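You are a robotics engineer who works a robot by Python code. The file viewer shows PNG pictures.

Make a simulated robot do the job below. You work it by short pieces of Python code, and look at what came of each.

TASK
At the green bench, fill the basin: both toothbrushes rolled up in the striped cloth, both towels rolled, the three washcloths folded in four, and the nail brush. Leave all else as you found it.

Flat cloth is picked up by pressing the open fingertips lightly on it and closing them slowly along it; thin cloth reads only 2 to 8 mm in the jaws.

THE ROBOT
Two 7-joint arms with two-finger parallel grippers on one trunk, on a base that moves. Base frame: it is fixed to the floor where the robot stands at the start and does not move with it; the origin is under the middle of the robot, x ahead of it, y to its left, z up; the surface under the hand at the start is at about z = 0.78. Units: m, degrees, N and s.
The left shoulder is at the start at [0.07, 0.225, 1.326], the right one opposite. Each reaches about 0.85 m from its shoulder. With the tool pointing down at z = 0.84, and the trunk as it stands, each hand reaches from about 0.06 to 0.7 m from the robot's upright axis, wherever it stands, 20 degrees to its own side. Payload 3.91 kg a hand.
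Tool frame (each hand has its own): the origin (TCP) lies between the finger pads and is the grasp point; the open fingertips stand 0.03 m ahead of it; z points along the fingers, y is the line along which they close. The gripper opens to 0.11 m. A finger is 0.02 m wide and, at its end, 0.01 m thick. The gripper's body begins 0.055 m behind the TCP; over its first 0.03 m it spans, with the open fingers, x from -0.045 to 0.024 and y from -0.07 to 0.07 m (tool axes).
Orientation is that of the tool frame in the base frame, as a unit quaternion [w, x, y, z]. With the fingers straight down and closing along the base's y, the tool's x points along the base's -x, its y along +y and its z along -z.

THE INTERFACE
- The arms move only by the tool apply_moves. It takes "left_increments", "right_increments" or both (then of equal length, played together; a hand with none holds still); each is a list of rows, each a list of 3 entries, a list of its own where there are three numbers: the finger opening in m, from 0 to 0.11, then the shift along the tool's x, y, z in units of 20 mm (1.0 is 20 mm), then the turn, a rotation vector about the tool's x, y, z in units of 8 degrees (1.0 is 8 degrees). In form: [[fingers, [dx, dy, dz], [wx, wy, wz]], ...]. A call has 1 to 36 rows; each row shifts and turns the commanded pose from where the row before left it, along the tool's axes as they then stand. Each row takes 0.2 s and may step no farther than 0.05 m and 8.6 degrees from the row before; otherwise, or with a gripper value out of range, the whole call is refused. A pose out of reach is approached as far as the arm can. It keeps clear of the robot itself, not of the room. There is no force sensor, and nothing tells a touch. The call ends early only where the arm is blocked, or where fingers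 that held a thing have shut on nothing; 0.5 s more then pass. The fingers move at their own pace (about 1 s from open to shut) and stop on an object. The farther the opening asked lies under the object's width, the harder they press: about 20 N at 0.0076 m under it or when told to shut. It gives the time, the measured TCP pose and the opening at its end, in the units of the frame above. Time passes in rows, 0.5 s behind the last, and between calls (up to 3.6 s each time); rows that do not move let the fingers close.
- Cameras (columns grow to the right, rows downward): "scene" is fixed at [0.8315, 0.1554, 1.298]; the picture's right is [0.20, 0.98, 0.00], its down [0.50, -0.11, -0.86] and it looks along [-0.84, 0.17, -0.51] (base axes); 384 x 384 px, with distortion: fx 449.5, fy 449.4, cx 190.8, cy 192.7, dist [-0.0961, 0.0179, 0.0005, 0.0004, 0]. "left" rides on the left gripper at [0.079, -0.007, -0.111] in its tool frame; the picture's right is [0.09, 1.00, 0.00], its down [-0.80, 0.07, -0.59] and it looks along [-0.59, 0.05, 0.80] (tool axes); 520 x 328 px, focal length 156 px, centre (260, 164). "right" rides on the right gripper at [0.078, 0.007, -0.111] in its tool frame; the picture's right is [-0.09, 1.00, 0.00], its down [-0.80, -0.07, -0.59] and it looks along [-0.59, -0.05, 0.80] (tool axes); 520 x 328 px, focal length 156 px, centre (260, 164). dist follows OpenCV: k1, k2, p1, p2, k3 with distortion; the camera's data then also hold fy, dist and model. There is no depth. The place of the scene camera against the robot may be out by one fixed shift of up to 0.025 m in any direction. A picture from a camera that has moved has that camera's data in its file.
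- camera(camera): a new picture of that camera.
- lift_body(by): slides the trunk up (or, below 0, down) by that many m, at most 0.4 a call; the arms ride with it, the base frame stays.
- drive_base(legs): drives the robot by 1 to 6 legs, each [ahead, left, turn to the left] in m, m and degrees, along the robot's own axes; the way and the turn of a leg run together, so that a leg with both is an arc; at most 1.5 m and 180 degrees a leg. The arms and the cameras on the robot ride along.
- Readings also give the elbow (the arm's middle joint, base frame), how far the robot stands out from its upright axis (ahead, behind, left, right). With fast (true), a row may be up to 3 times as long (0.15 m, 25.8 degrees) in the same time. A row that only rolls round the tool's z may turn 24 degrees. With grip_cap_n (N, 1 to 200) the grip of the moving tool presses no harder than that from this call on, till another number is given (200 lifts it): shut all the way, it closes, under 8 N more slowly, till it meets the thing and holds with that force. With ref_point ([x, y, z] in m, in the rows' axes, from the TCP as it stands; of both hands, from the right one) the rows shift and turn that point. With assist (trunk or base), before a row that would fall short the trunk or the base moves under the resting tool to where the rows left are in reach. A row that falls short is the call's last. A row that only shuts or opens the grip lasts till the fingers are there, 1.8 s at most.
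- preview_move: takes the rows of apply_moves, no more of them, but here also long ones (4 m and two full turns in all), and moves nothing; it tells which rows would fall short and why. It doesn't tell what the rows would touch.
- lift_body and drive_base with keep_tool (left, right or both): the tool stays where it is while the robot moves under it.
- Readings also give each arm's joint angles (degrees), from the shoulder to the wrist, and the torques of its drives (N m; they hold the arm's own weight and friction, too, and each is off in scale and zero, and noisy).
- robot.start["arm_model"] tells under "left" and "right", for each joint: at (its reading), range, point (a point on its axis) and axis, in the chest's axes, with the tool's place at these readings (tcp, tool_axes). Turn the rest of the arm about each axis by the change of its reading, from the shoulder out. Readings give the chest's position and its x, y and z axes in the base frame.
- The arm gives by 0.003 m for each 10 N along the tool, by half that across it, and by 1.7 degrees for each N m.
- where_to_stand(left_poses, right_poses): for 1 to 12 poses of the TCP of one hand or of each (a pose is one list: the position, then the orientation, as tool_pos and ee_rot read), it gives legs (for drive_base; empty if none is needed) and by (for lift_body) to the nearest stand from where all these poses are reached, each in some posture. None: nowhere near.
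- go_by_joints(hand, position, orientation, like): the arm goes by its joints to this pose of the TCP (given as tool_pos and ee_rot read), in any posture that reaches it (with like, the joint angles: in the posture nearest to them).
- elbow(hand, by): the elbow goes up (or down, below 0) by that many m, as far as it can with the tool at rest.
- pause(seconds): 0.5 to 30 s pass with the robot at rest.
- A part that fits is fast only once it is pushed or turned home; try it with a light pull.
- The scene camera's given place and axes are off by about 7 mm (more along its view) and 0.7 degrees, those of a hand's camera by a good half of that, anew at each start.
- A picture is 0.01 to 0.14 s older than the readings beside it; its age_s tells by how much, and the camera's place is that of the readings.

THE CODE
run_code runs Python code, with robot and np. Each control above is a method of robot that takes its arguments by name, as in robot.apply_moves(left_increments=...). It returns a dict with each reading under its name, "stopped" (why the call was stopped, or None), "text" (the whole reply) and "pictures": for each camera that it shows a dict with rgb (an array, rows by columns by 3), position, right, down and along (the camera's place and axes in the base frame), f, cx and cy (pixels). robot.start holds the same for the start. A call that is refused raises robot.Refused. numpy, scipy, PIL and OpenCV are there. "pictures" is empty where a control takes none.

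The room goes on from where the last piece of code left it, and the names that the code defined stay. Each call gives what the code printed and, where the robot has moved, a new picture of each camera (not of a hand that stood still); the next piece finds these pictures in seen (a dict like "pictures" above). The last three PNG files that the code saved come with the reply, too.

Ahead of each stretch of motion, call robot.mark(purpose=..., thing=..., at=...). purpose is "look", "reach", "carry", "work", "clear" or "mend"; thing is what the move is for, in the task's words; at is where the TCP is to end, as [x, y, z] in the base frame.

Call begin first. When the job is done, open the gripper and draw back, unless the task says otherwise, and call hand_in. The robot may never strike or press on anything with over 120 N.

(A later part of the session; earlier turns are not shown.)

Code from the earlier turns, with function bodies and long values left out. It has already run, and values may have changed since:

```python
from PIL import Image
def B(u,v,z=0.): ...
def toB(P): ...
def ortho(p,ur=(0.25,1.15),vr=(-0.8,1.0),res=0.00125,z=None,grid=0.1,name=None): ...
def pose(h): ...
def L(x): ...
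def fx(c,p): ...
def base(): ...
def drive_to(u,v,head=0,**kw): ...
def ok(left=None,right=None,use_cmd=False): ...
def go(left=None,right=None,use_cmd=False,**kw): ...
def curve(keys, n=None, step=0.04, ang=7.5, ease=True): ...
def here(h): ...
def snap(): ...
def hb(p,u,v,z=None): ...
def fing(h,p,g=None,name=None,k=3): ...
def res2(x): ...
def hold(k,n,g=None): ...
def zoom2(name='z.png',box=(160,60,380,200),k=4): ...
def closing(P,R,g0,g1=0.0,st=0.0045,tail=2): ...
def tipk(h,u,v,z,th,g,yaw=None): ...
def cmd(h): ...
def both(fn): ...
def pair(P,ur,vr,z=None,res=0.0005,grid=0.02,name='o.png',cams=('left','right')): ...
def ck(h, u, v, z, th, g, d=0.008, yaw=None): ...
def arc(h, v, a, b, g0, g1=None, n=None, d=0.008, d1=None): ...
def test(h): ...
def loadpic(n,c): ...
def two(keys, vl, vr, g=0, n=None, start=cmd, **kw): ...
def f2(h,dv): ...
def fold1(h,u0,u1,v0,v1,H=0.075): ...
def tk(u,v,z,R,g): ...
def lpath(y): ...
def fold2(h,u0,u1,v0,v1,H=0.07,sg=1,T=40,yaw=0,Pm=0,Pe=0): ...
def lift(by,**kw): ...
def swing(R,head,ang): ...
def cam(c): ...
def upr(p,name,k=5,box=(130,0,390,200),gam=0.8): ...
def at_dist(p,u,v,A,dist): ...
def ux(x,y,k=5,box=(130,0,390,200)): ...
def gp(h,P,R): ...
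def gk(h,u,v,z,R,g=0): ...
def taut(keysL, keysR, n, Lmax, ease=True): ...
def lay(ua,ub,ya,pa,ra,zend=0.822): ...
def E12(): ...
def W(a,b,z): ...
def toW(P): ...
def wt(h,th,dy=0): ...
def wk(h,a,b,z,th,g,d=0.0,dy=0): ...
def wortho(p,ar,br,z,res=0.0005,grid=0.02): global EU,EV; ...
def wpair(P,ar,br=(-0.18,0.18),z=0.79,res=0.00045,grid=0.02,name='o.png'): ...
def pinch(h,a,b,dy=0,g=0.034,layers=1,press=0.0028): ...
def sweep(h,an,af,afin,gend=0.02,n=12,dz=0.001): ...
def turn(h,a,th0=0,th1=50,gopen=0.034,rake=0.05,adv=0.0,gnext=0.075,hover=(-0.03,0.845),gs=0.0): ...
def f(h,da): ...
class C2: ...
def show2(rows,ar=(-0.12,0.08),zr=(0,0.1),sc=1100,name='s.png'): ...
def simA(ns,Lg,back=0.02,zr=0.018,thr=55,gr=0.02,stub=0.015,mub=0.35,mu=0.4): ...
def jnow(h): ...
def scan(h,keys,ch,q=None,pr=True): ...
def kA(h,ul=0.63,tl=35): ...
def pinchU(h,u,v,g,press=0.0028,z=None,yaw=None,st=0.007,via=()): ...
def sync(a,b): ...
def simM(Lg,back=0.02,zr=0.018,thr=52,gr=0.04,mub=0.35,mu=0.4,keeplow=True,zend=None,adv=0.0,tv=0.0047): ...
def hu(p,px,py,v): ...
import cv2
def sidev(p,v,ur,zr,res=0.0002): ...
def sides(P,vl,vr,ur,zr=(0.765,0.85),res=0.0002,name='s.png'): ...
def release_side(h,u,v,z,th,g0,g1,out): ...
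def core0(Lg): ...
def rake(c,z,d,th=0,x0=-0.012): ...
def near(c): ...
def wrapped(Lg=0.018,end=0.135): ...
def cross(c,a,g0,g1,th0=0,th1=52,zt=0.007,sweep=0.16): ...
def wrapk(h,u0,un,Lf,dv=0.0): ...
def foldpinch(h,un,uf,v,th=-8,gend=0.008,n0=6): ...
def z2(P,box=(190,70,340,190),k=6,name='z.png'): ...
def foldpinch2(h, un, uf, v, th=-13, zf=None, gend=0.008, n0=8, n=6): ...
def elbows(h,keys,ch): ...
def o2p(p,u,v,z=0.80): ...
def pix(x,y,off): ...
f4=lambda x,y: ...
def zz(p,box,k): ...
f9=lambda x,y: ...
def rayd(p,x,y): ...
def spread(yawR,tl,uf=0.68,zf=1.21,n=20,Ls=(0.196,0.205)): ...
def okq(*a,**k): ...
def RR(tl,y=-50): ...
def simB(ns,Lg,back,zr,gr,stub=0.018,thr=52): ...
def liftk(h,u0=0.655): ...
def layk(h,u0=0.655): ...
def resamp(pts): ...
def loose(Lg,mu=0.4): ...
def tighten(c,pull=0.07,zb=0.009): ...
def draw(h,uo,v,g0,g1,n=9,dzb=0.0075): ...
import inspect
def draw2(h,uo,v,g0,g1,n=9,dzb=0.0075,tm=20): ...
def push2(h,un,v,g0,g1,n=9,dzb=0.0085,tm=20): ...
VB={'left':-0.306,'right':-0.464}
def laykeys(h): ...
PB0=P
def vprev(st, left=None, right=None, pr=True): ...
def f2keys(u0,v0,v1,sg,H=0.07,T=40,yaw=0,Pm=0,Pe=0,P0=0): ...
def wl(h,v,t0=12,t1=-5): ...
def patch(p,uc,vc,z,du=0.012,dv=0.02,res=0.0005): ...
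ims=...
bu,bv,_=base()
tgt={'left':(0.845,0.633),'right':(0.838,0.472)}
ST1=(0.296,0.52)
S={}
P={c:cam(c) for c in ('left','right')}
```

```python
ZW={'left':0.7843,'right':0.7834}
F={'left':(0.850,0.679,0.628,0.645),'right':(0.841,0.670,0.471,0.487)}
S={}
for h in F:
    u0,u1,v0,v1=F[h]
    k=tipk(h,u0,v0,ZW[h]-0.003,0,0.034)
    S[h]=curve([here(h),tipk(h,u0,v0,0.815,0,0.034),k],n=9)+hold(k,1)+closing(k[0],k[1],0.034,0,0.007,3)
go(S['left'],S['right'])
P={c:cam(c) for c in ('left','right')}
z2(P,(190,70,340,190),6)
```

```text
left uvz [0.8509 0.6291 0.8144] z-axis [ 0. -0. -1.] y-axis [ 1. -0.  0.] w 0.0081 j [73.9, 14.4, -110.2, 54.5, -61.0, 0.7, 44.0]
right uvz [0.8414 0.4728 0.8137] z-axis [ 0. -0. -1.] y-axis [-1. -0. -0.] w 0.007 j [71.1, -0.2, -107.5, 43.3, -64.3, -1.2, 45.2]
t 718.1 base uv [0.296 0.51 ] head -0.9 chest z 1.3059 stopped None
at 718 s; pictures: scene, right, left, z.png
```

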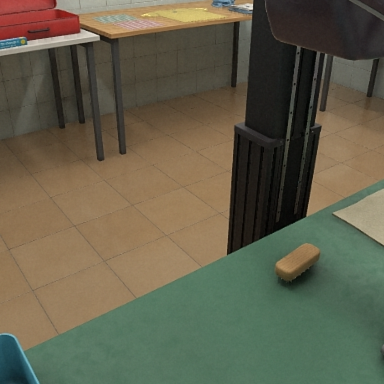

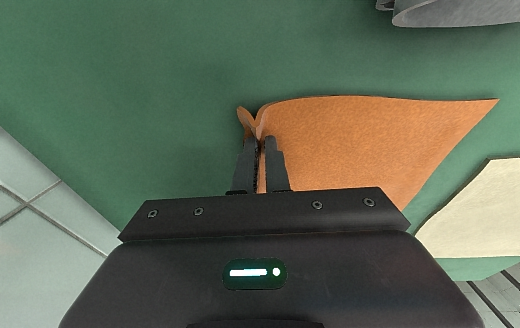

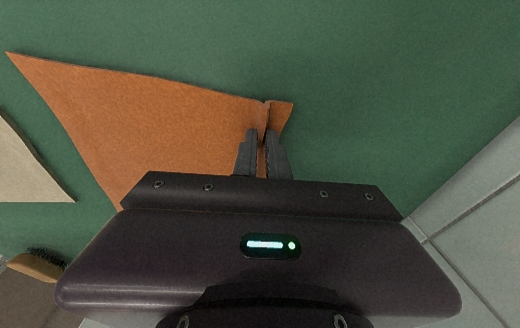

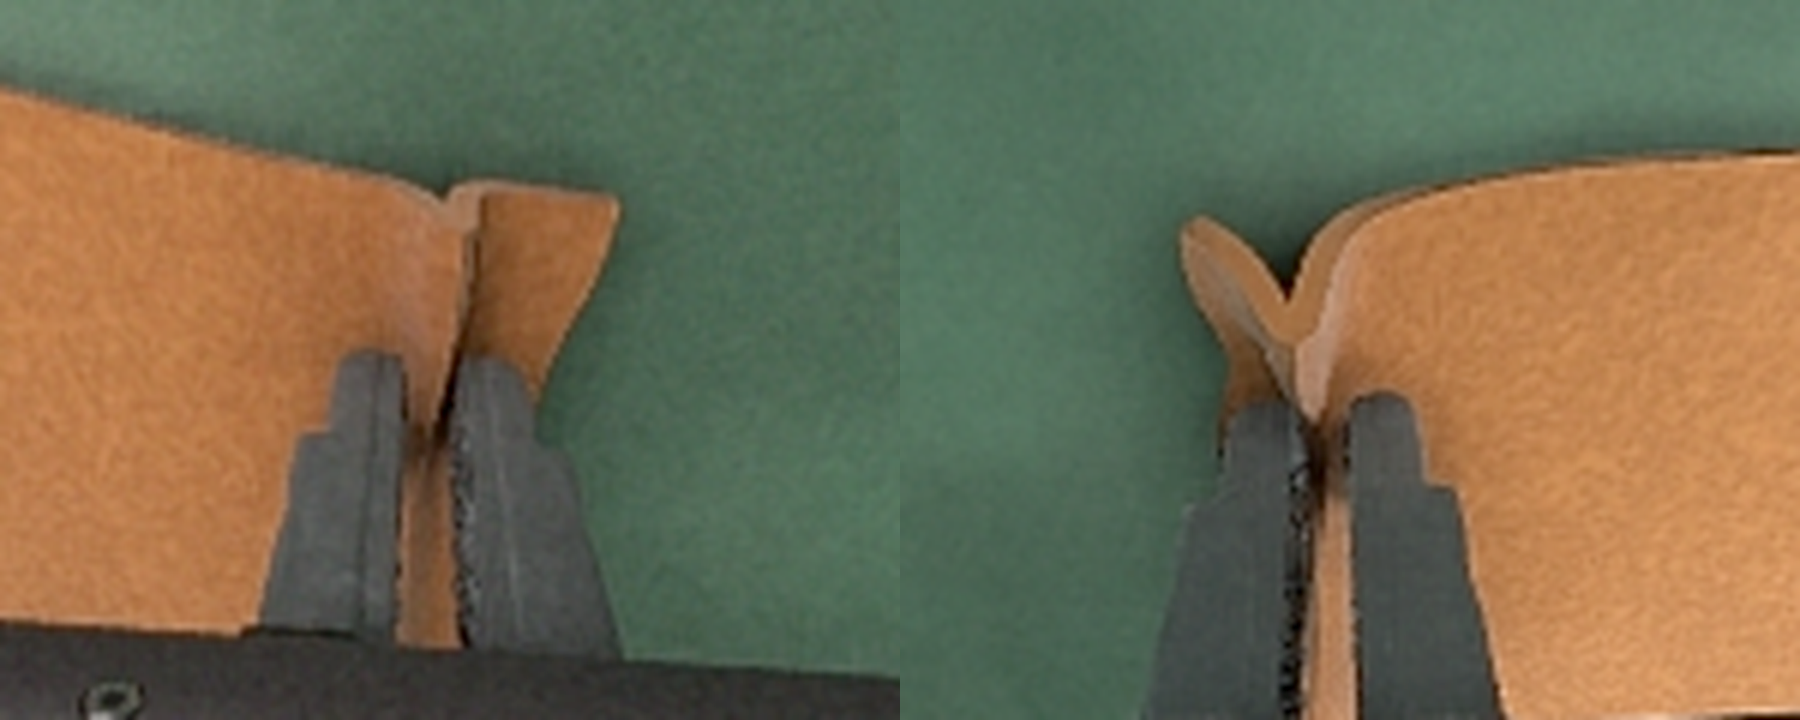

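```python
print(hb(P['left'],6,51,0.784),hb(P['right'],499,99,0.784))
SF={h:fold1(h,*F[h]) for h in F}
robot.mark(purpose='work',thing='orange washcloth',at=L(SF['left'][14][0]))
print(ok(SF['left'],SF['right'],True))
go(SF['left'][:14],SF['right'][:14],use_cmd=True)
P={c:cam(c) for c in ('left','right')}
z2(P,(170,50,360,190),5)
pair(P,(0.60,0.82),(0.38,0.74),z=0.784)
```

```text
[0.657  0.6842 0.784 ] [0.6418 0.4464 0.784 ]
True
left uvz [0.6656 0.6464 0.8329] z-axis [ 0.61 -0.   -0.79] y-axis [ 0.79 -0.    0.61] w 0.0038 j [78.5, 33.9, -141.1, 117.8, -12.3, -66.8, 52.3]
right uvz [0.657  0.4882 0.8329] z-axis [ 0.61 -0.   -0.79] y-axis [-0.79  0.   -0.61] w 0.0059 j [66.5, 10.8, -120.4, 103.9, -62.4, -68.6, 91.9]
t 721.4 base uv [0.296 0.51 ] head -0.9 chest z 1.3059 stopped None
at 721 s; pictures: scene, right, left, z.png, o.png
```

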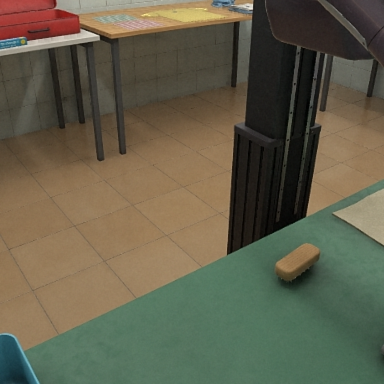

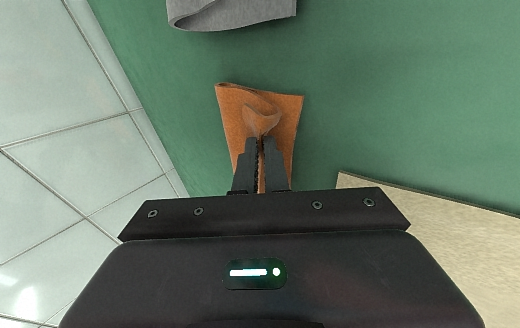

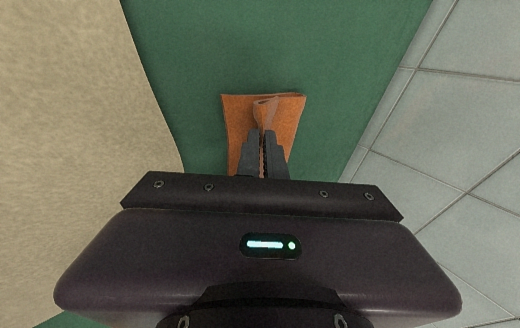

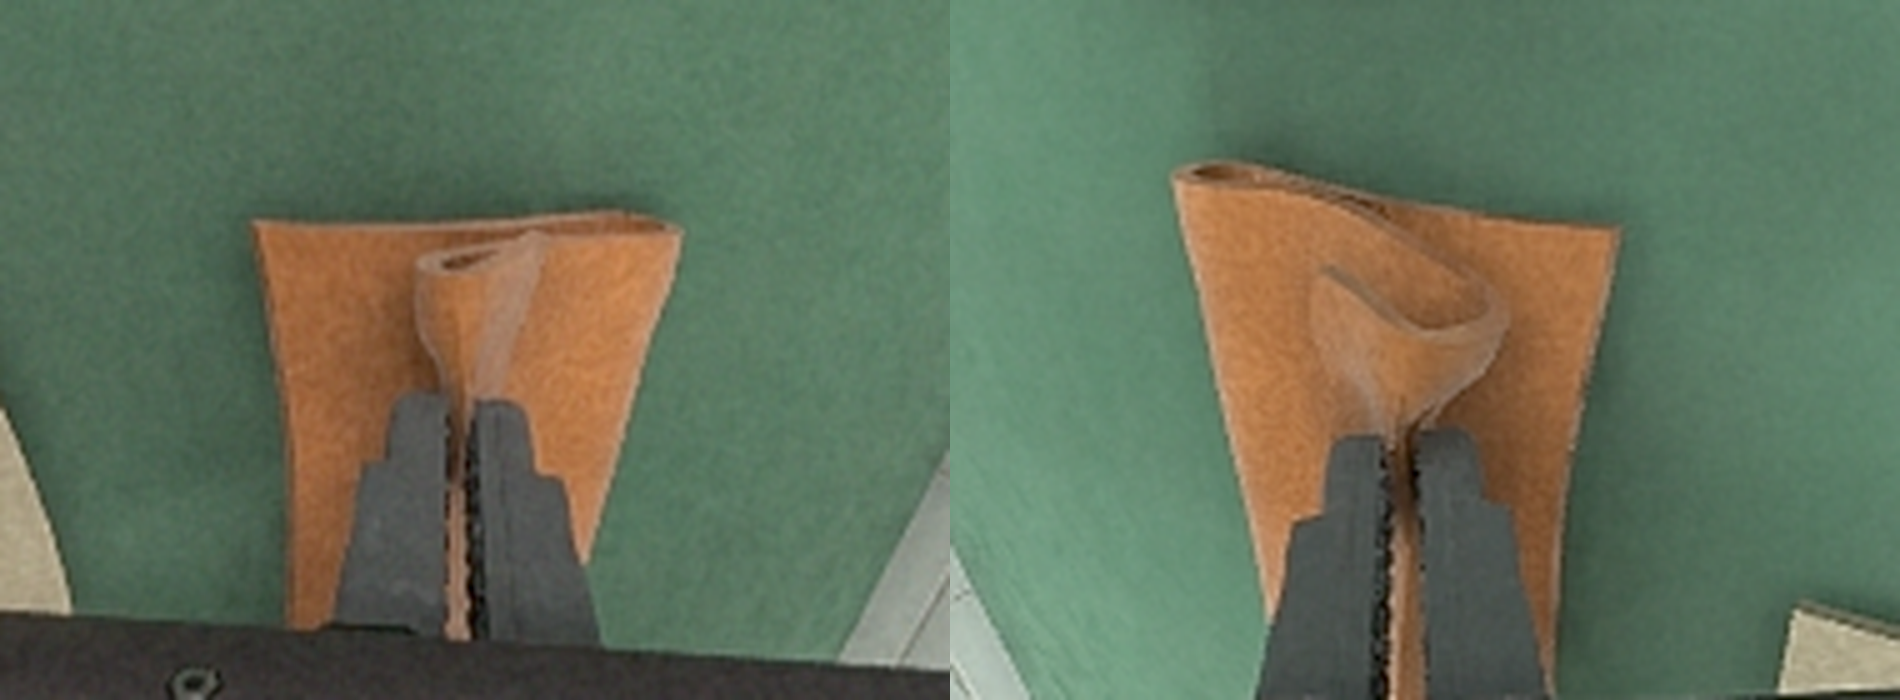

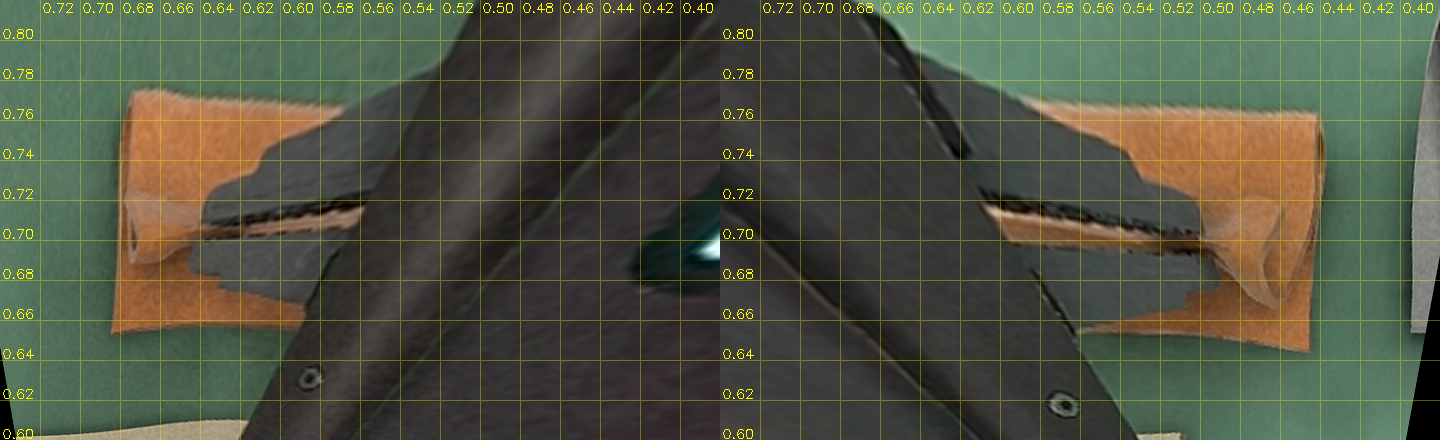

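```python
S={}
for h,u1 in (('left',0.696),('right',0.687)):
    v1=F[h][3]
    s=curve([cmd(h),tipk(h,u1,v1,0.802,40,0)],n=2)
    s+=hold(s[-1],1)+hold(s[-1],2,0.022)
    s+=curve([s[-1],tipk(h,u1-0.024,v1,0.815,38,0.022),tipk(h,u1-0.026,v1,0.852,20,0.034)],n=6)
    S[h]=s
robot.mark(purpose='clear',thing='orange washcloth',at=L(S['left'][-1][0]))
go(S['left'],S['right'],use_cmd=True)
P={c:cam(c) for c in ('left','right')}
z2(P,(170,50,360,190),5)
pair(P,(0.60,0.82),(0.38,0.74),z=0.786)
```

```text
left uvz [0.6597 0.6468 0.8802] z-axis [ 0.34 -0.01 -0.94] y-axis [ 0.94 -0.    0.34] w 0.0348 j [69.0, 45.5, -106.4, 122.0, -61.6, -47.8, 68.8]
right uvz [0.6509 0.4885 0.8805] z-axis [ 0.34 -0.   -0.94] y-axis [-0.94 -0.   -0.34] w 0.0348 j [71.1, 16.2, -107.2, 109.8, -75.9, -44.8, 92.7]
t 725.0 base uv [0.296 0.51 ] head -0.9 chest z 1.3054 stopped None
at 725 s; pictures: scene, right, left, z.png, o.png
```

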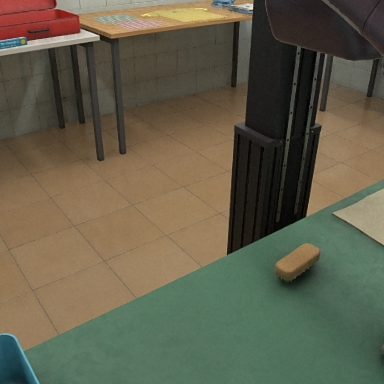

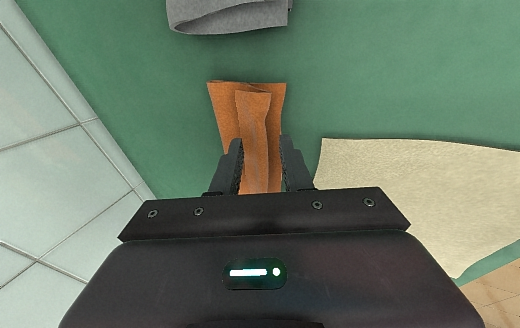

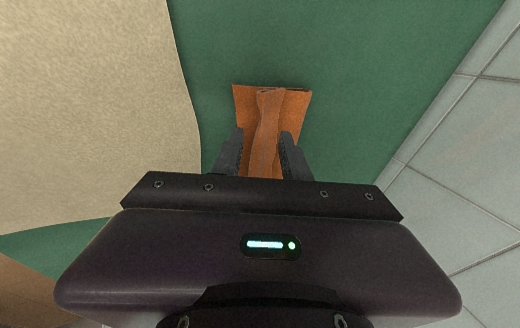

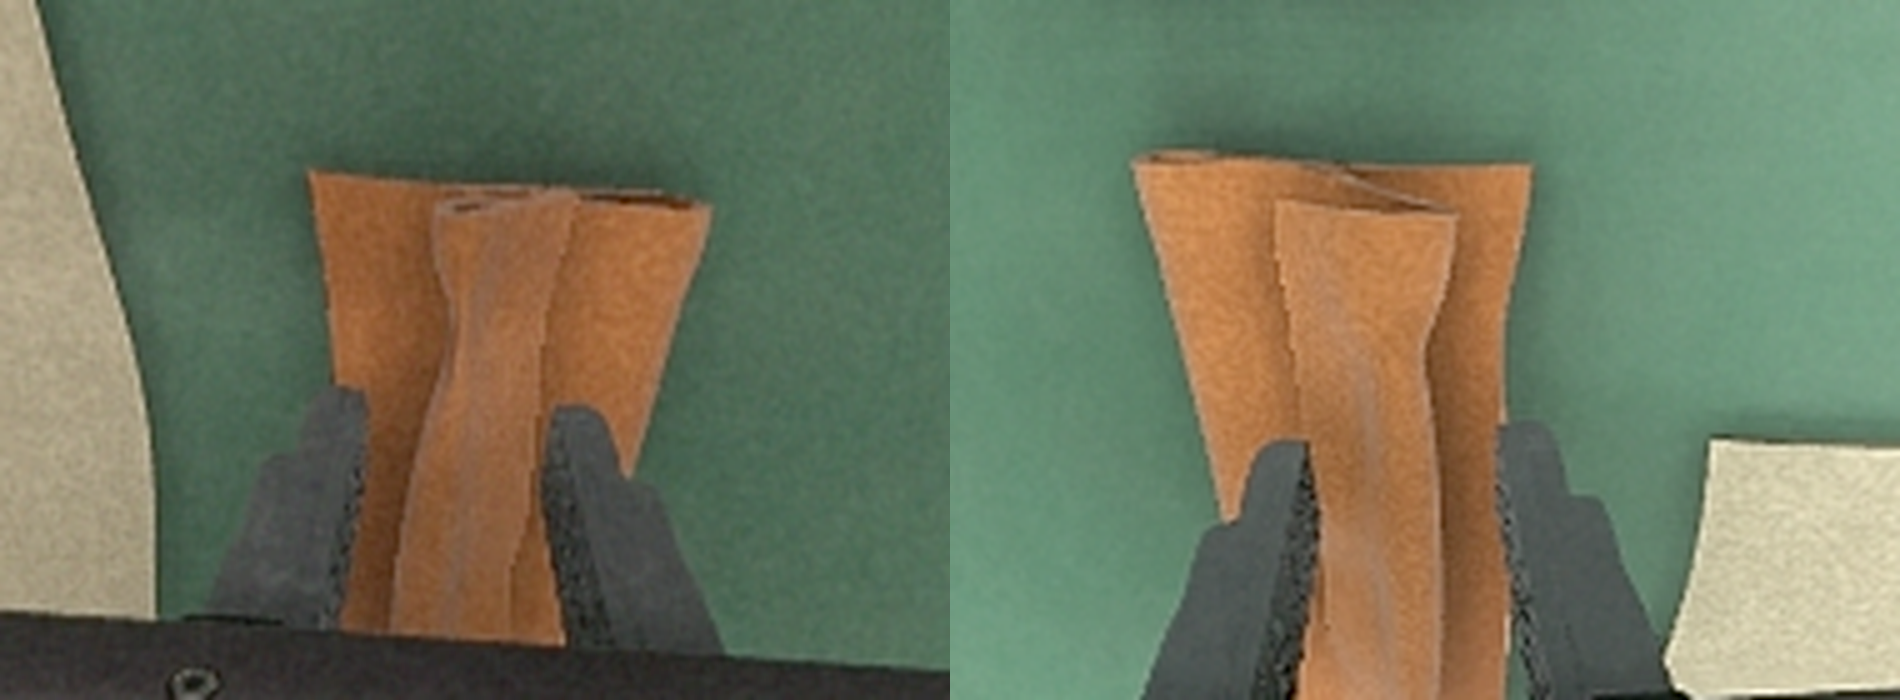

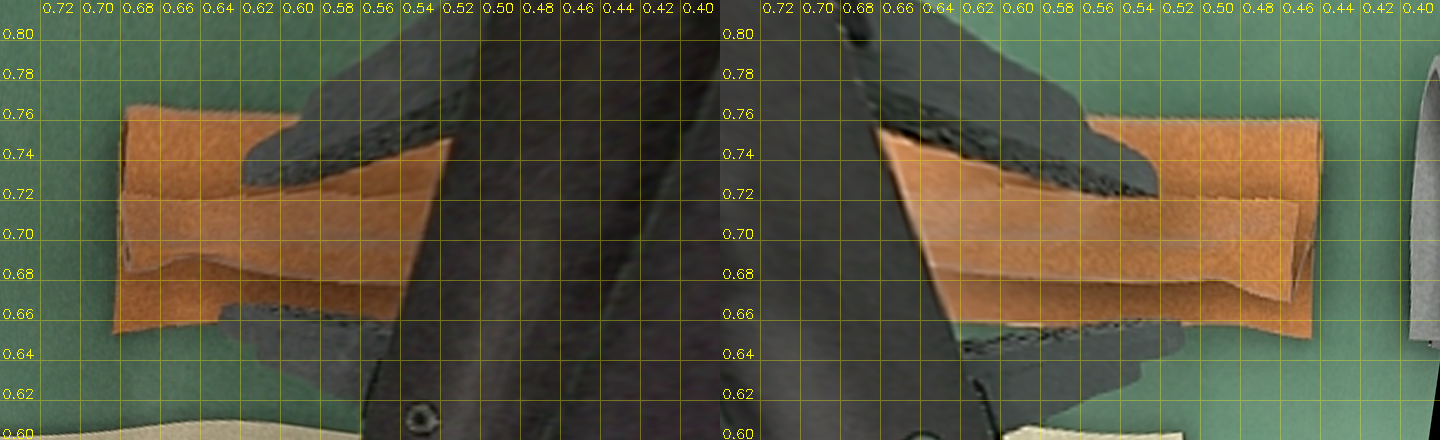

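```python
S={}
for h in F:
    v=F[h][3]+(-0.005 if h=='left' else 0.008); z=ZW[h]+0.0045
    s=curve([here(h),tipk(h,0.725,v,0.835,6,0.012),tipk(h,0.738,v,0.805,0,0.0),tipk(h,0.737,v,z,0,0.0)],n=8)
    s+=curve([s[-1],tipk(h,0.705,v,z,0,0),tipk(h,0.68,v,z+0.008,0,0),tipk(h,0.655,v,z+0.018,3,0),tipk(h,0.648,v,0.85,8,0)],n=10)
    S[h]=s
robot.mark(purpose='mend',thing='orange washcloth',at=L(S['left'][-1][0]))
go(S['left'],S['right'])
P={c:cam(c) for c in ('left','right')}
z2(P,(170,50,360,190),5)
pair(P,(0.60,0.82),(0.38,0.74),z=0.786)
```

```text
left uvz [0.6436 0.6395 0.8793] z-axis [ 0.14  0.01 -0.99] y-axis [0.99 0.   0.14] w 0.0 j [69.3, 41.7, -102.5, 118.2, -71.4, -33.9, 74.3]
right uvz [0.644  0.495  0.8797] z-axis [ 0.13  0.   -0.99] y-axis [-0.99 -0.   -0.13] w 0.0 j [75.2, 15.3, -107.6, 106.0, -72.7, -27.5, 88.8]
t 729.0 base uv [0.296 0.51 ] head -0.9 chest z 1.3058 stopped None
at 729 s; pictures: scene, right, left, z.png, o.png
```

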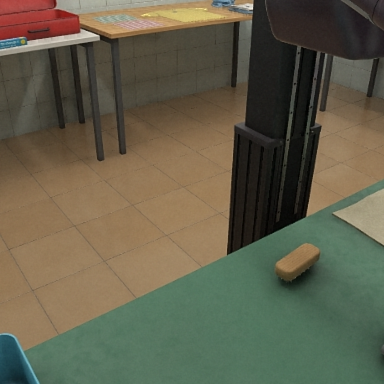

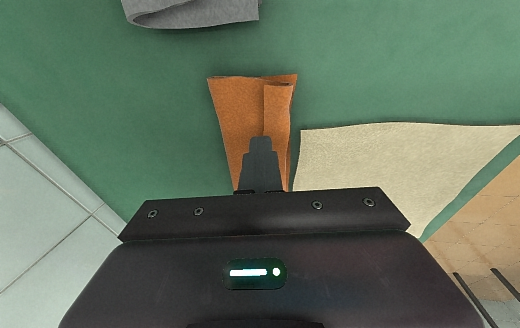

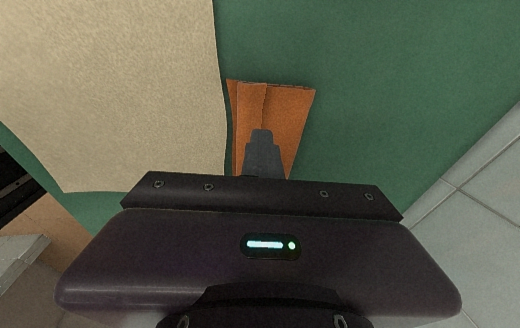

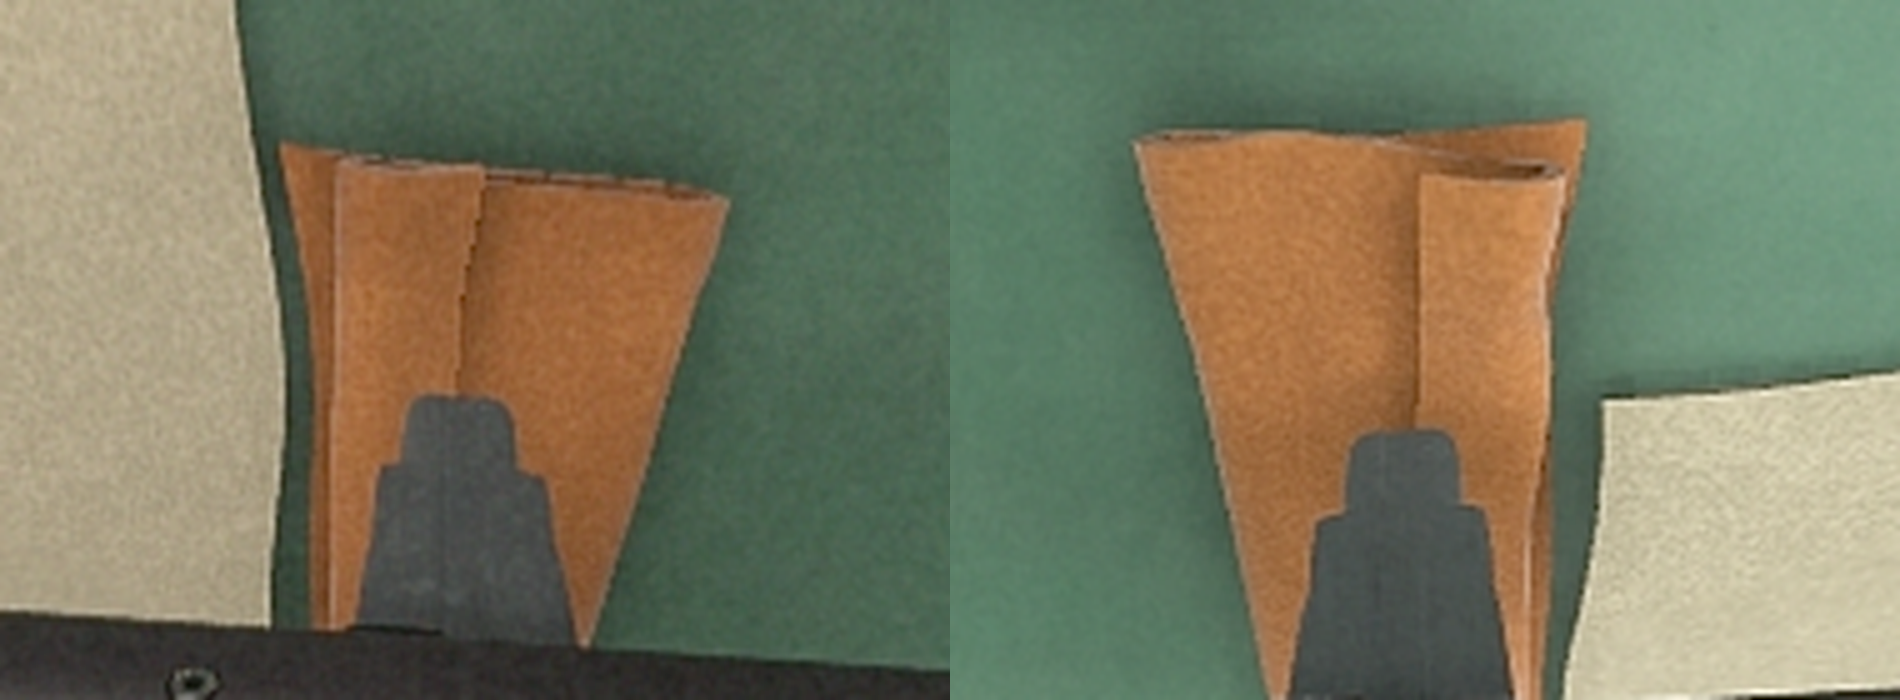

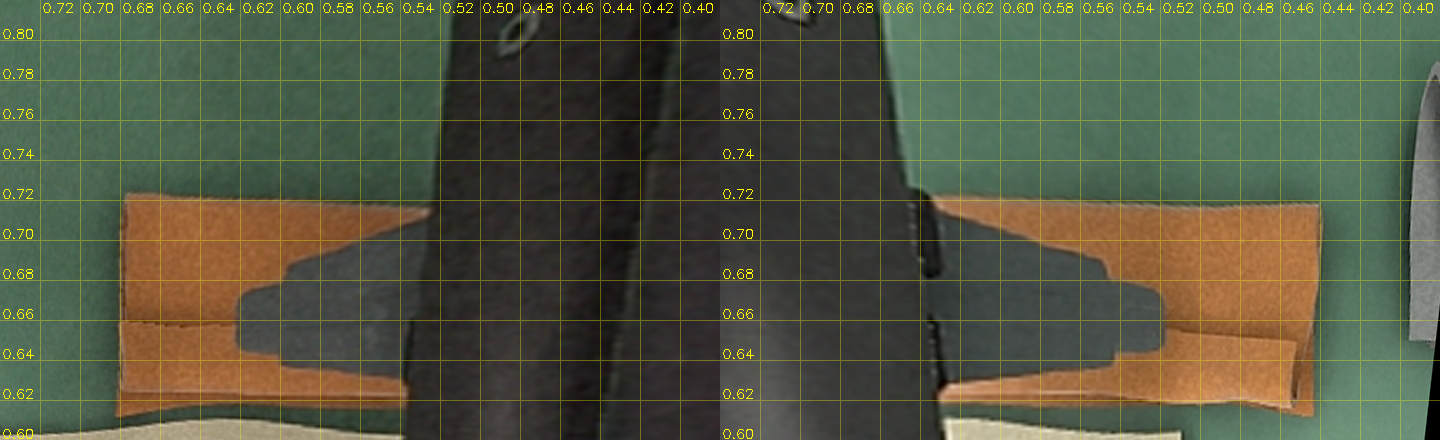

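```python
def two(h,un,v,g,zn,dz):
    # near finger's inner face at un, its tip at zn; far fingertip dz higher
    th=np.degrees(np.arcsin(dz/(g+0.01))); return tipk(h,un+g/2,v,zn+dz/2,th,g)
VO={'left':0.645,'right':0.487}; DR={'left':0.029,'right':0.037}
S={};S2={}
for h in VO:
    v=VO[h]; z=ZW[h]; n0=0.618 if h=='left' else 0.616
    s=curve([here(h),two(h,n0,v,0.047,z+0.03,0.0023),two(h,n0,v,0.047,z+0.0028,0.0023)],n=7)
    s+=curve([s[-1],two(h,0.631,v,0.047,z+0.0028,0.0023)],n=3)
    s+=curve([s[-1],two(h,0.631,v,0.047,z-0.0045,0.0023)],n=2); s+=hold(s[-1],1)
    S[h]=s
    S2[h]=[two(h,0.631,v,0.047+DR[h]*i/7,z-0.0045,0.0023) for i in range(1,8)]; S2[h]+=hold(S2[h][-1],1)
robot.mark(purpose='mend',thing='orange washcloth',at=L(S2['left'][-1][0]))
go(S['left'],S['right'])
P={c:cam(c) for c in ('left','right')}
z2(P,(170,50,360,190),5)
```

```text
left uvz [0.6529 0.6447 0.815 ] z-axis [ 0.05 -0.   -1.  ] y-axis [1.   0.   0.05] w 0.047 j [63.2, 39.5, -103.9, 104.8, -62.2, -30.2, 61.7]
right uvz [0.6536 0.4872 0.8141] z-axis [ 0.05 -0.   -1.  ] y-axis [-1.    0.01 -0.05] w 0.047 j [68.8, 14.9, -110.3, 93.2, -64.5, -24.8, 76.3]
t 732.0 base uv [0.296 0.51 ] head -0.9 chest z 1.3059 stopped None
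at 732 s; pictures: scene, right, left, z.png
```

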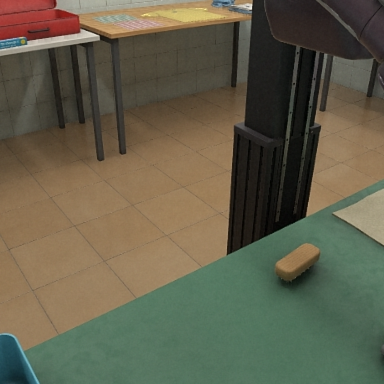

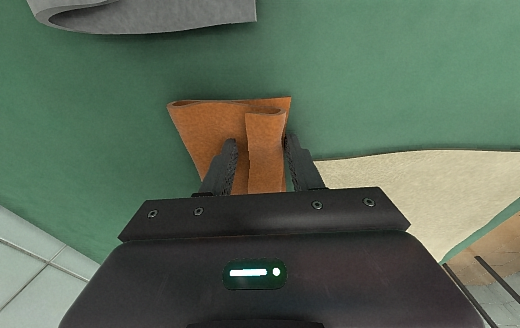

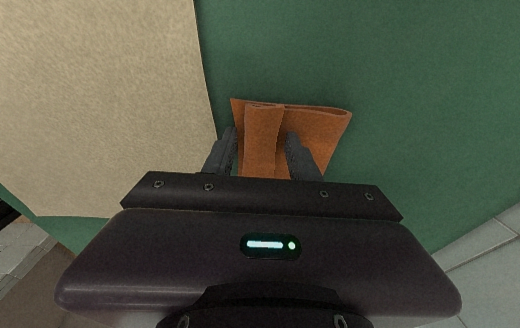

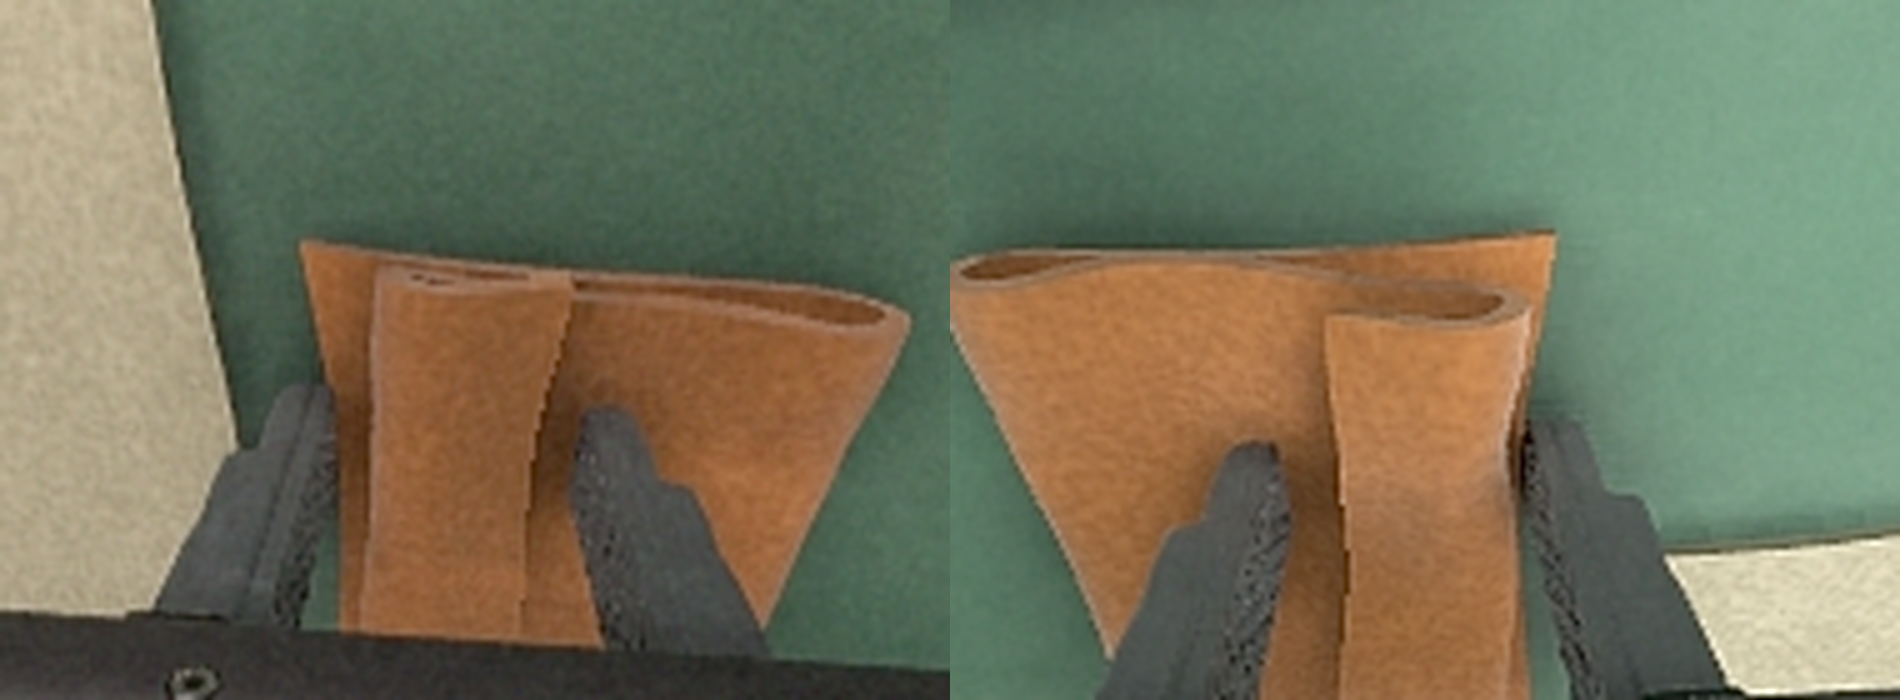

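```python
S={};S2={}
for h in VO:
    v=VO[h]; z=ZW[h]; zf=z-0.0005
    s=[two(h,0.631,v,0.047,zf-0.001,0.001),two(h,0.631,v,0.047,zf+0.001,-0.001)]
    s+=[two(h,0.631+d,v,0.047-d,zf+0.001,-0.001) for d in (0.0045,0.009)]; s+=hold(s[-1],2)
    s+=[two(h,0.640,v,0.038,zf-0.0015,0.001),two(h,0.640,v,0.038,z-0.0045,0.0033)]; s+=hold(s[-1],1)
    S[h]=s
    S2[h]=[two(h,0.640,v,0.038+DR[h]*i/7,z-0.0045,0.0033) for i in range(1,8)]; S2[h]+=hold(S2[h][-1],1)
go(S['left'],S['right'],use_cmd=True)
P={c:cam(c) for c in ('left','right')}
z2(P,(170,50,360,190),5)
```

```text
left uvz [0.6574 0.6443 0.8154] z-axis [ 0.07 -0.   -1.  ] y-axis [1.   0.   0.07] w 0.037 j [63.9, 39.4, -104.8, 104.8, -61.3, -30.7, 61.6]
right uvz [0.6573 0.4876 0.8144] z-axis [ 0.07 -0.   -1.  ] y-axis [-1.    0.01 -0.07] w 0.0367 j [68.7, 15.1, -110.3, 93.5, -64.0, -26.3, 76.3]
t 734.1 base uv [0.296 0.51 ] head -0.9 chest z 1.3062 stopped None
at 734 s; pictures: scene, right, left, z.png
```

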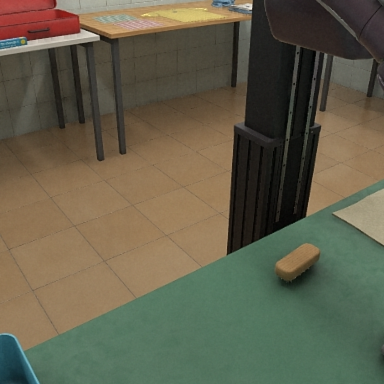

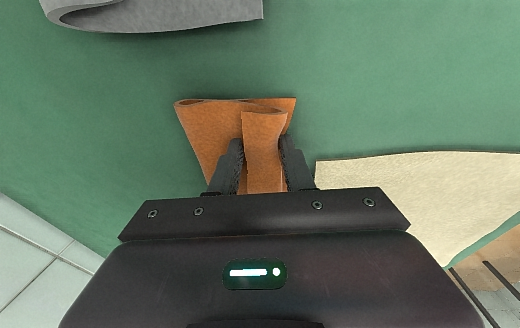

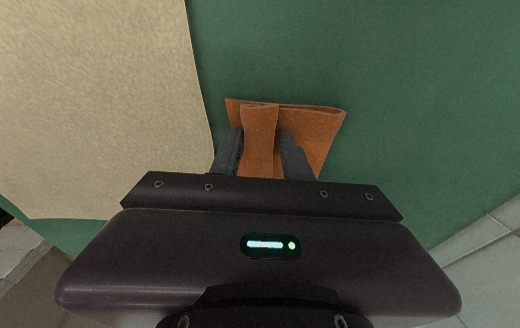

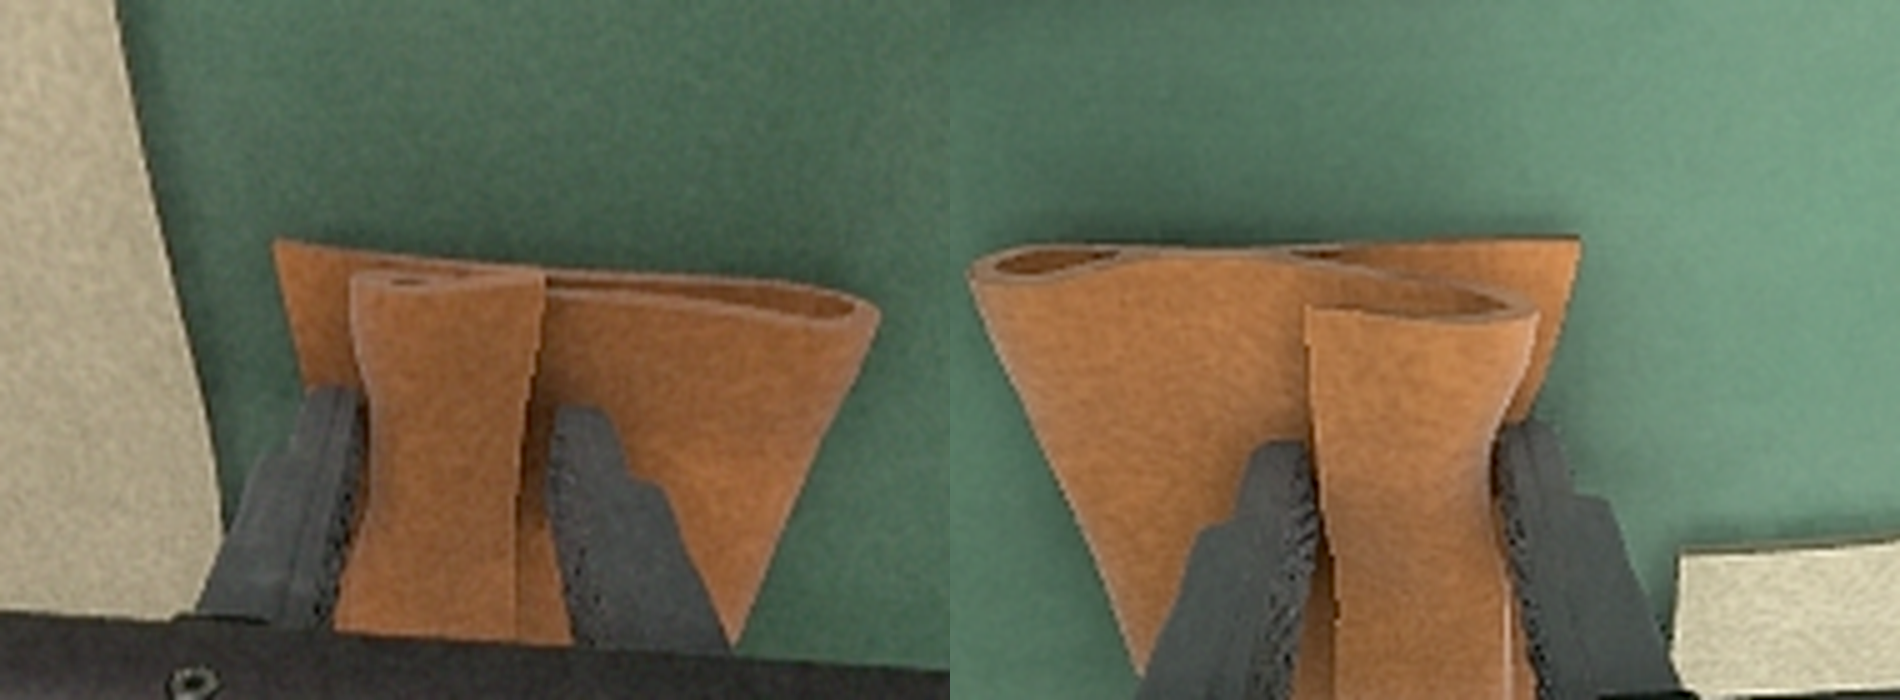

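```python
go(S2['left'],S2['right'],use_cmd=True)
P={c:cam(c) for c in ('left','right')}
z2(P,(160,50,370,190),4)
pair(P,(0.60,0.82),(0.38,0.74),z=0.787)
```

```text
left uvz [0.6708 0.6441 0.8152] z-axis [ 0.05 -0.01 -1.  ] y-axis [ 1.   -0.    0.05] w 0.0662 j [64.5, 38.2, -103.8, 101.5, -62.2, -27.4, 59.8]
right uvz [0.6753 0.4876 0.8144] z-axis [ 0.04  0.   -1.  ] y-axis [-1.    0.   -0.04] w 0.0748 j [70.0, 14.2, -110.3, 89.4, -63.5, -21.5, 73.3]
t 735.9 base uv [0.296 0.51 ] head -0.9 chest z 1.3061 stopped None
at 736 s; pictures: scene, right, left, z.png, o.png
```

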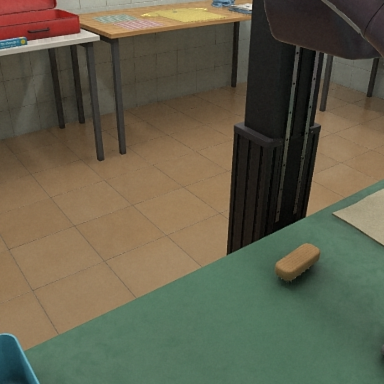

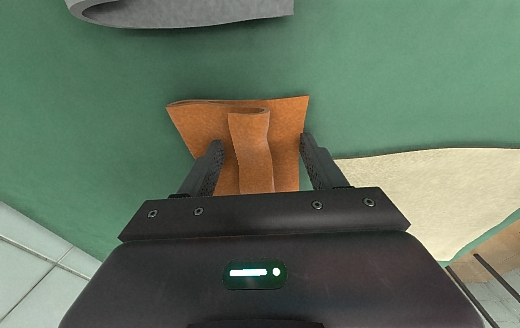

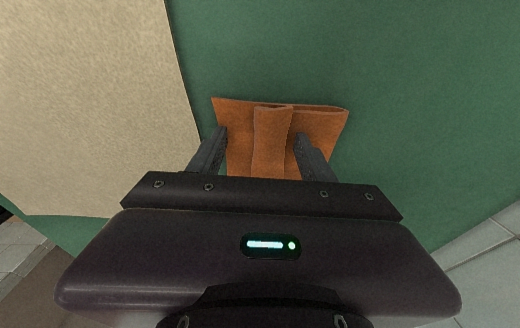

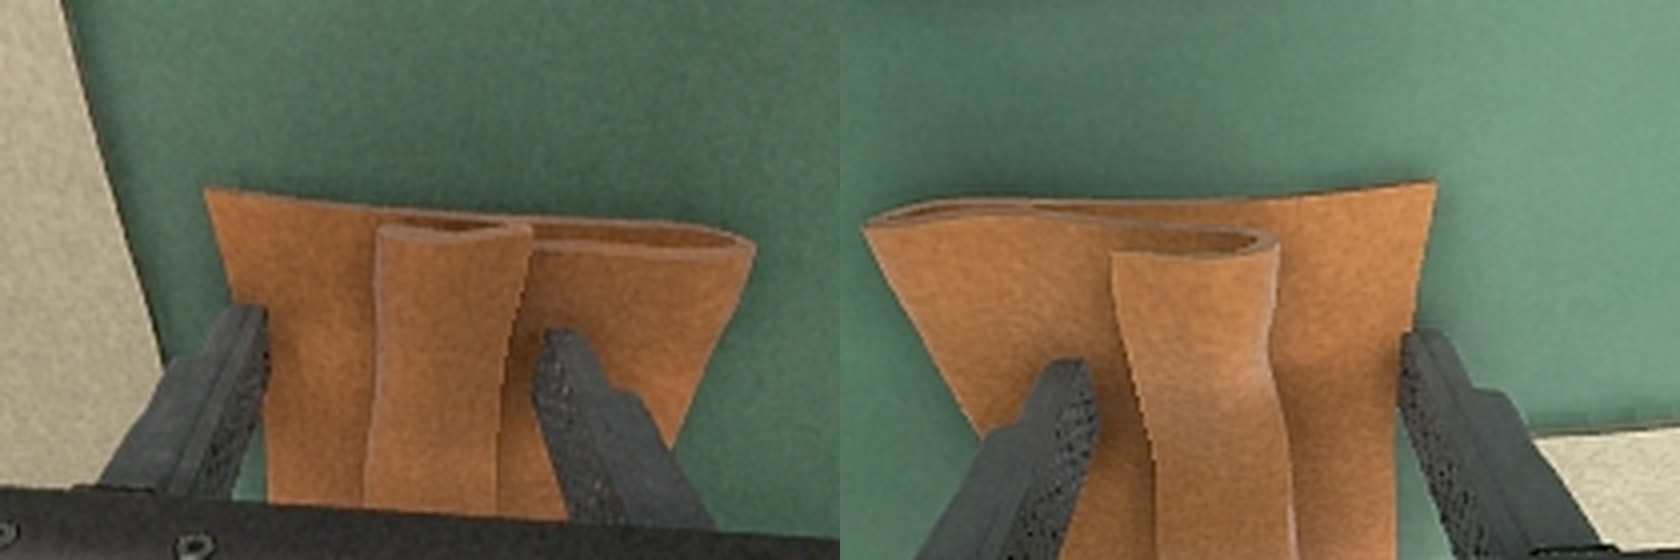

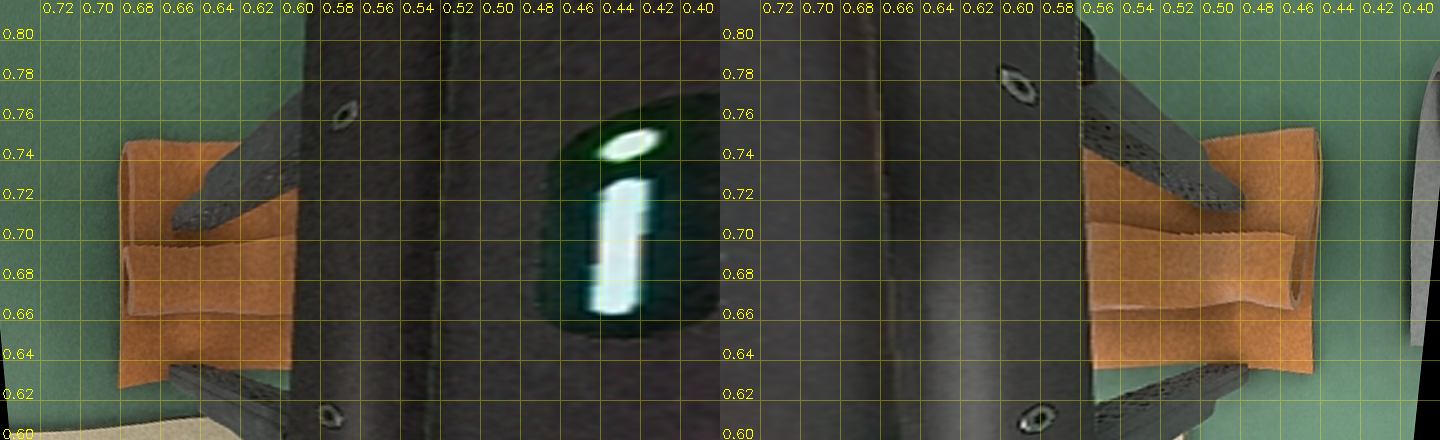

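```python
S={}
for h in VO:
    v=VO[h]; zf=ZW[h]+0.0005; uf=0.717 if h=='left' else 0.722
    def k(g,up=0,dz=-0.0022):
        dz=max(dz,-(g+0.01)*0.12); return two(h,uf-g,v,g,zf-dz+up,dz)
    p=toB(pose(h)[0])
    s=curve([here(h),tipk(h,p[0]+0.002,v,0.812,2,0.06),k(0.02,0.034),k(0.003,0.024)],n=7); s+=hold(s[-1],1)
    s+=curve([s[-1],k(0.003)],n=3); s+=hold(s[-1],1)
    s+=[k(0.003+0.069*i/10) for i in range(1,11)]; s+=hold(s[-1],1)
    e=k(0.072,0.02); s+=curve([s[-1],e,(e[0]+np.array([0,0,0.04]),e[1],0.05)],n=5)
    S[h]=s
go(S['left'],S['right'])
P={c:cam(c) for c in ('left','right')}
z2(P,(160,50,370,190),4)
pair(P,(0.60,0.82),(0.38,0.74),z=0.787)
```

```text
left uvz [0.6826 0.6461 0.8725] z-axis [-0.03  0.   -1.  ] y-axis [ 1.    0.   -0.03] w 0.0502 j [70.2, 39.1, -98.6, 105.0, -73.9, -19.0, 65.3]
right uvz [0.688  0.4865 0.8718] z-axis [-0.03 -0.   -1.  ] y-axis [-1.   -0.    0.03] w 0.0505 j [75.3, 15.9, -104.5, 93.0, -72.3, -13.9, 75.6]
t 742.0 base uv [0.296 0.51 ] head -0.9 chest z 1.3051 stopped None
at 742 s; pictures: scene, right, left, z.png, o.png
```

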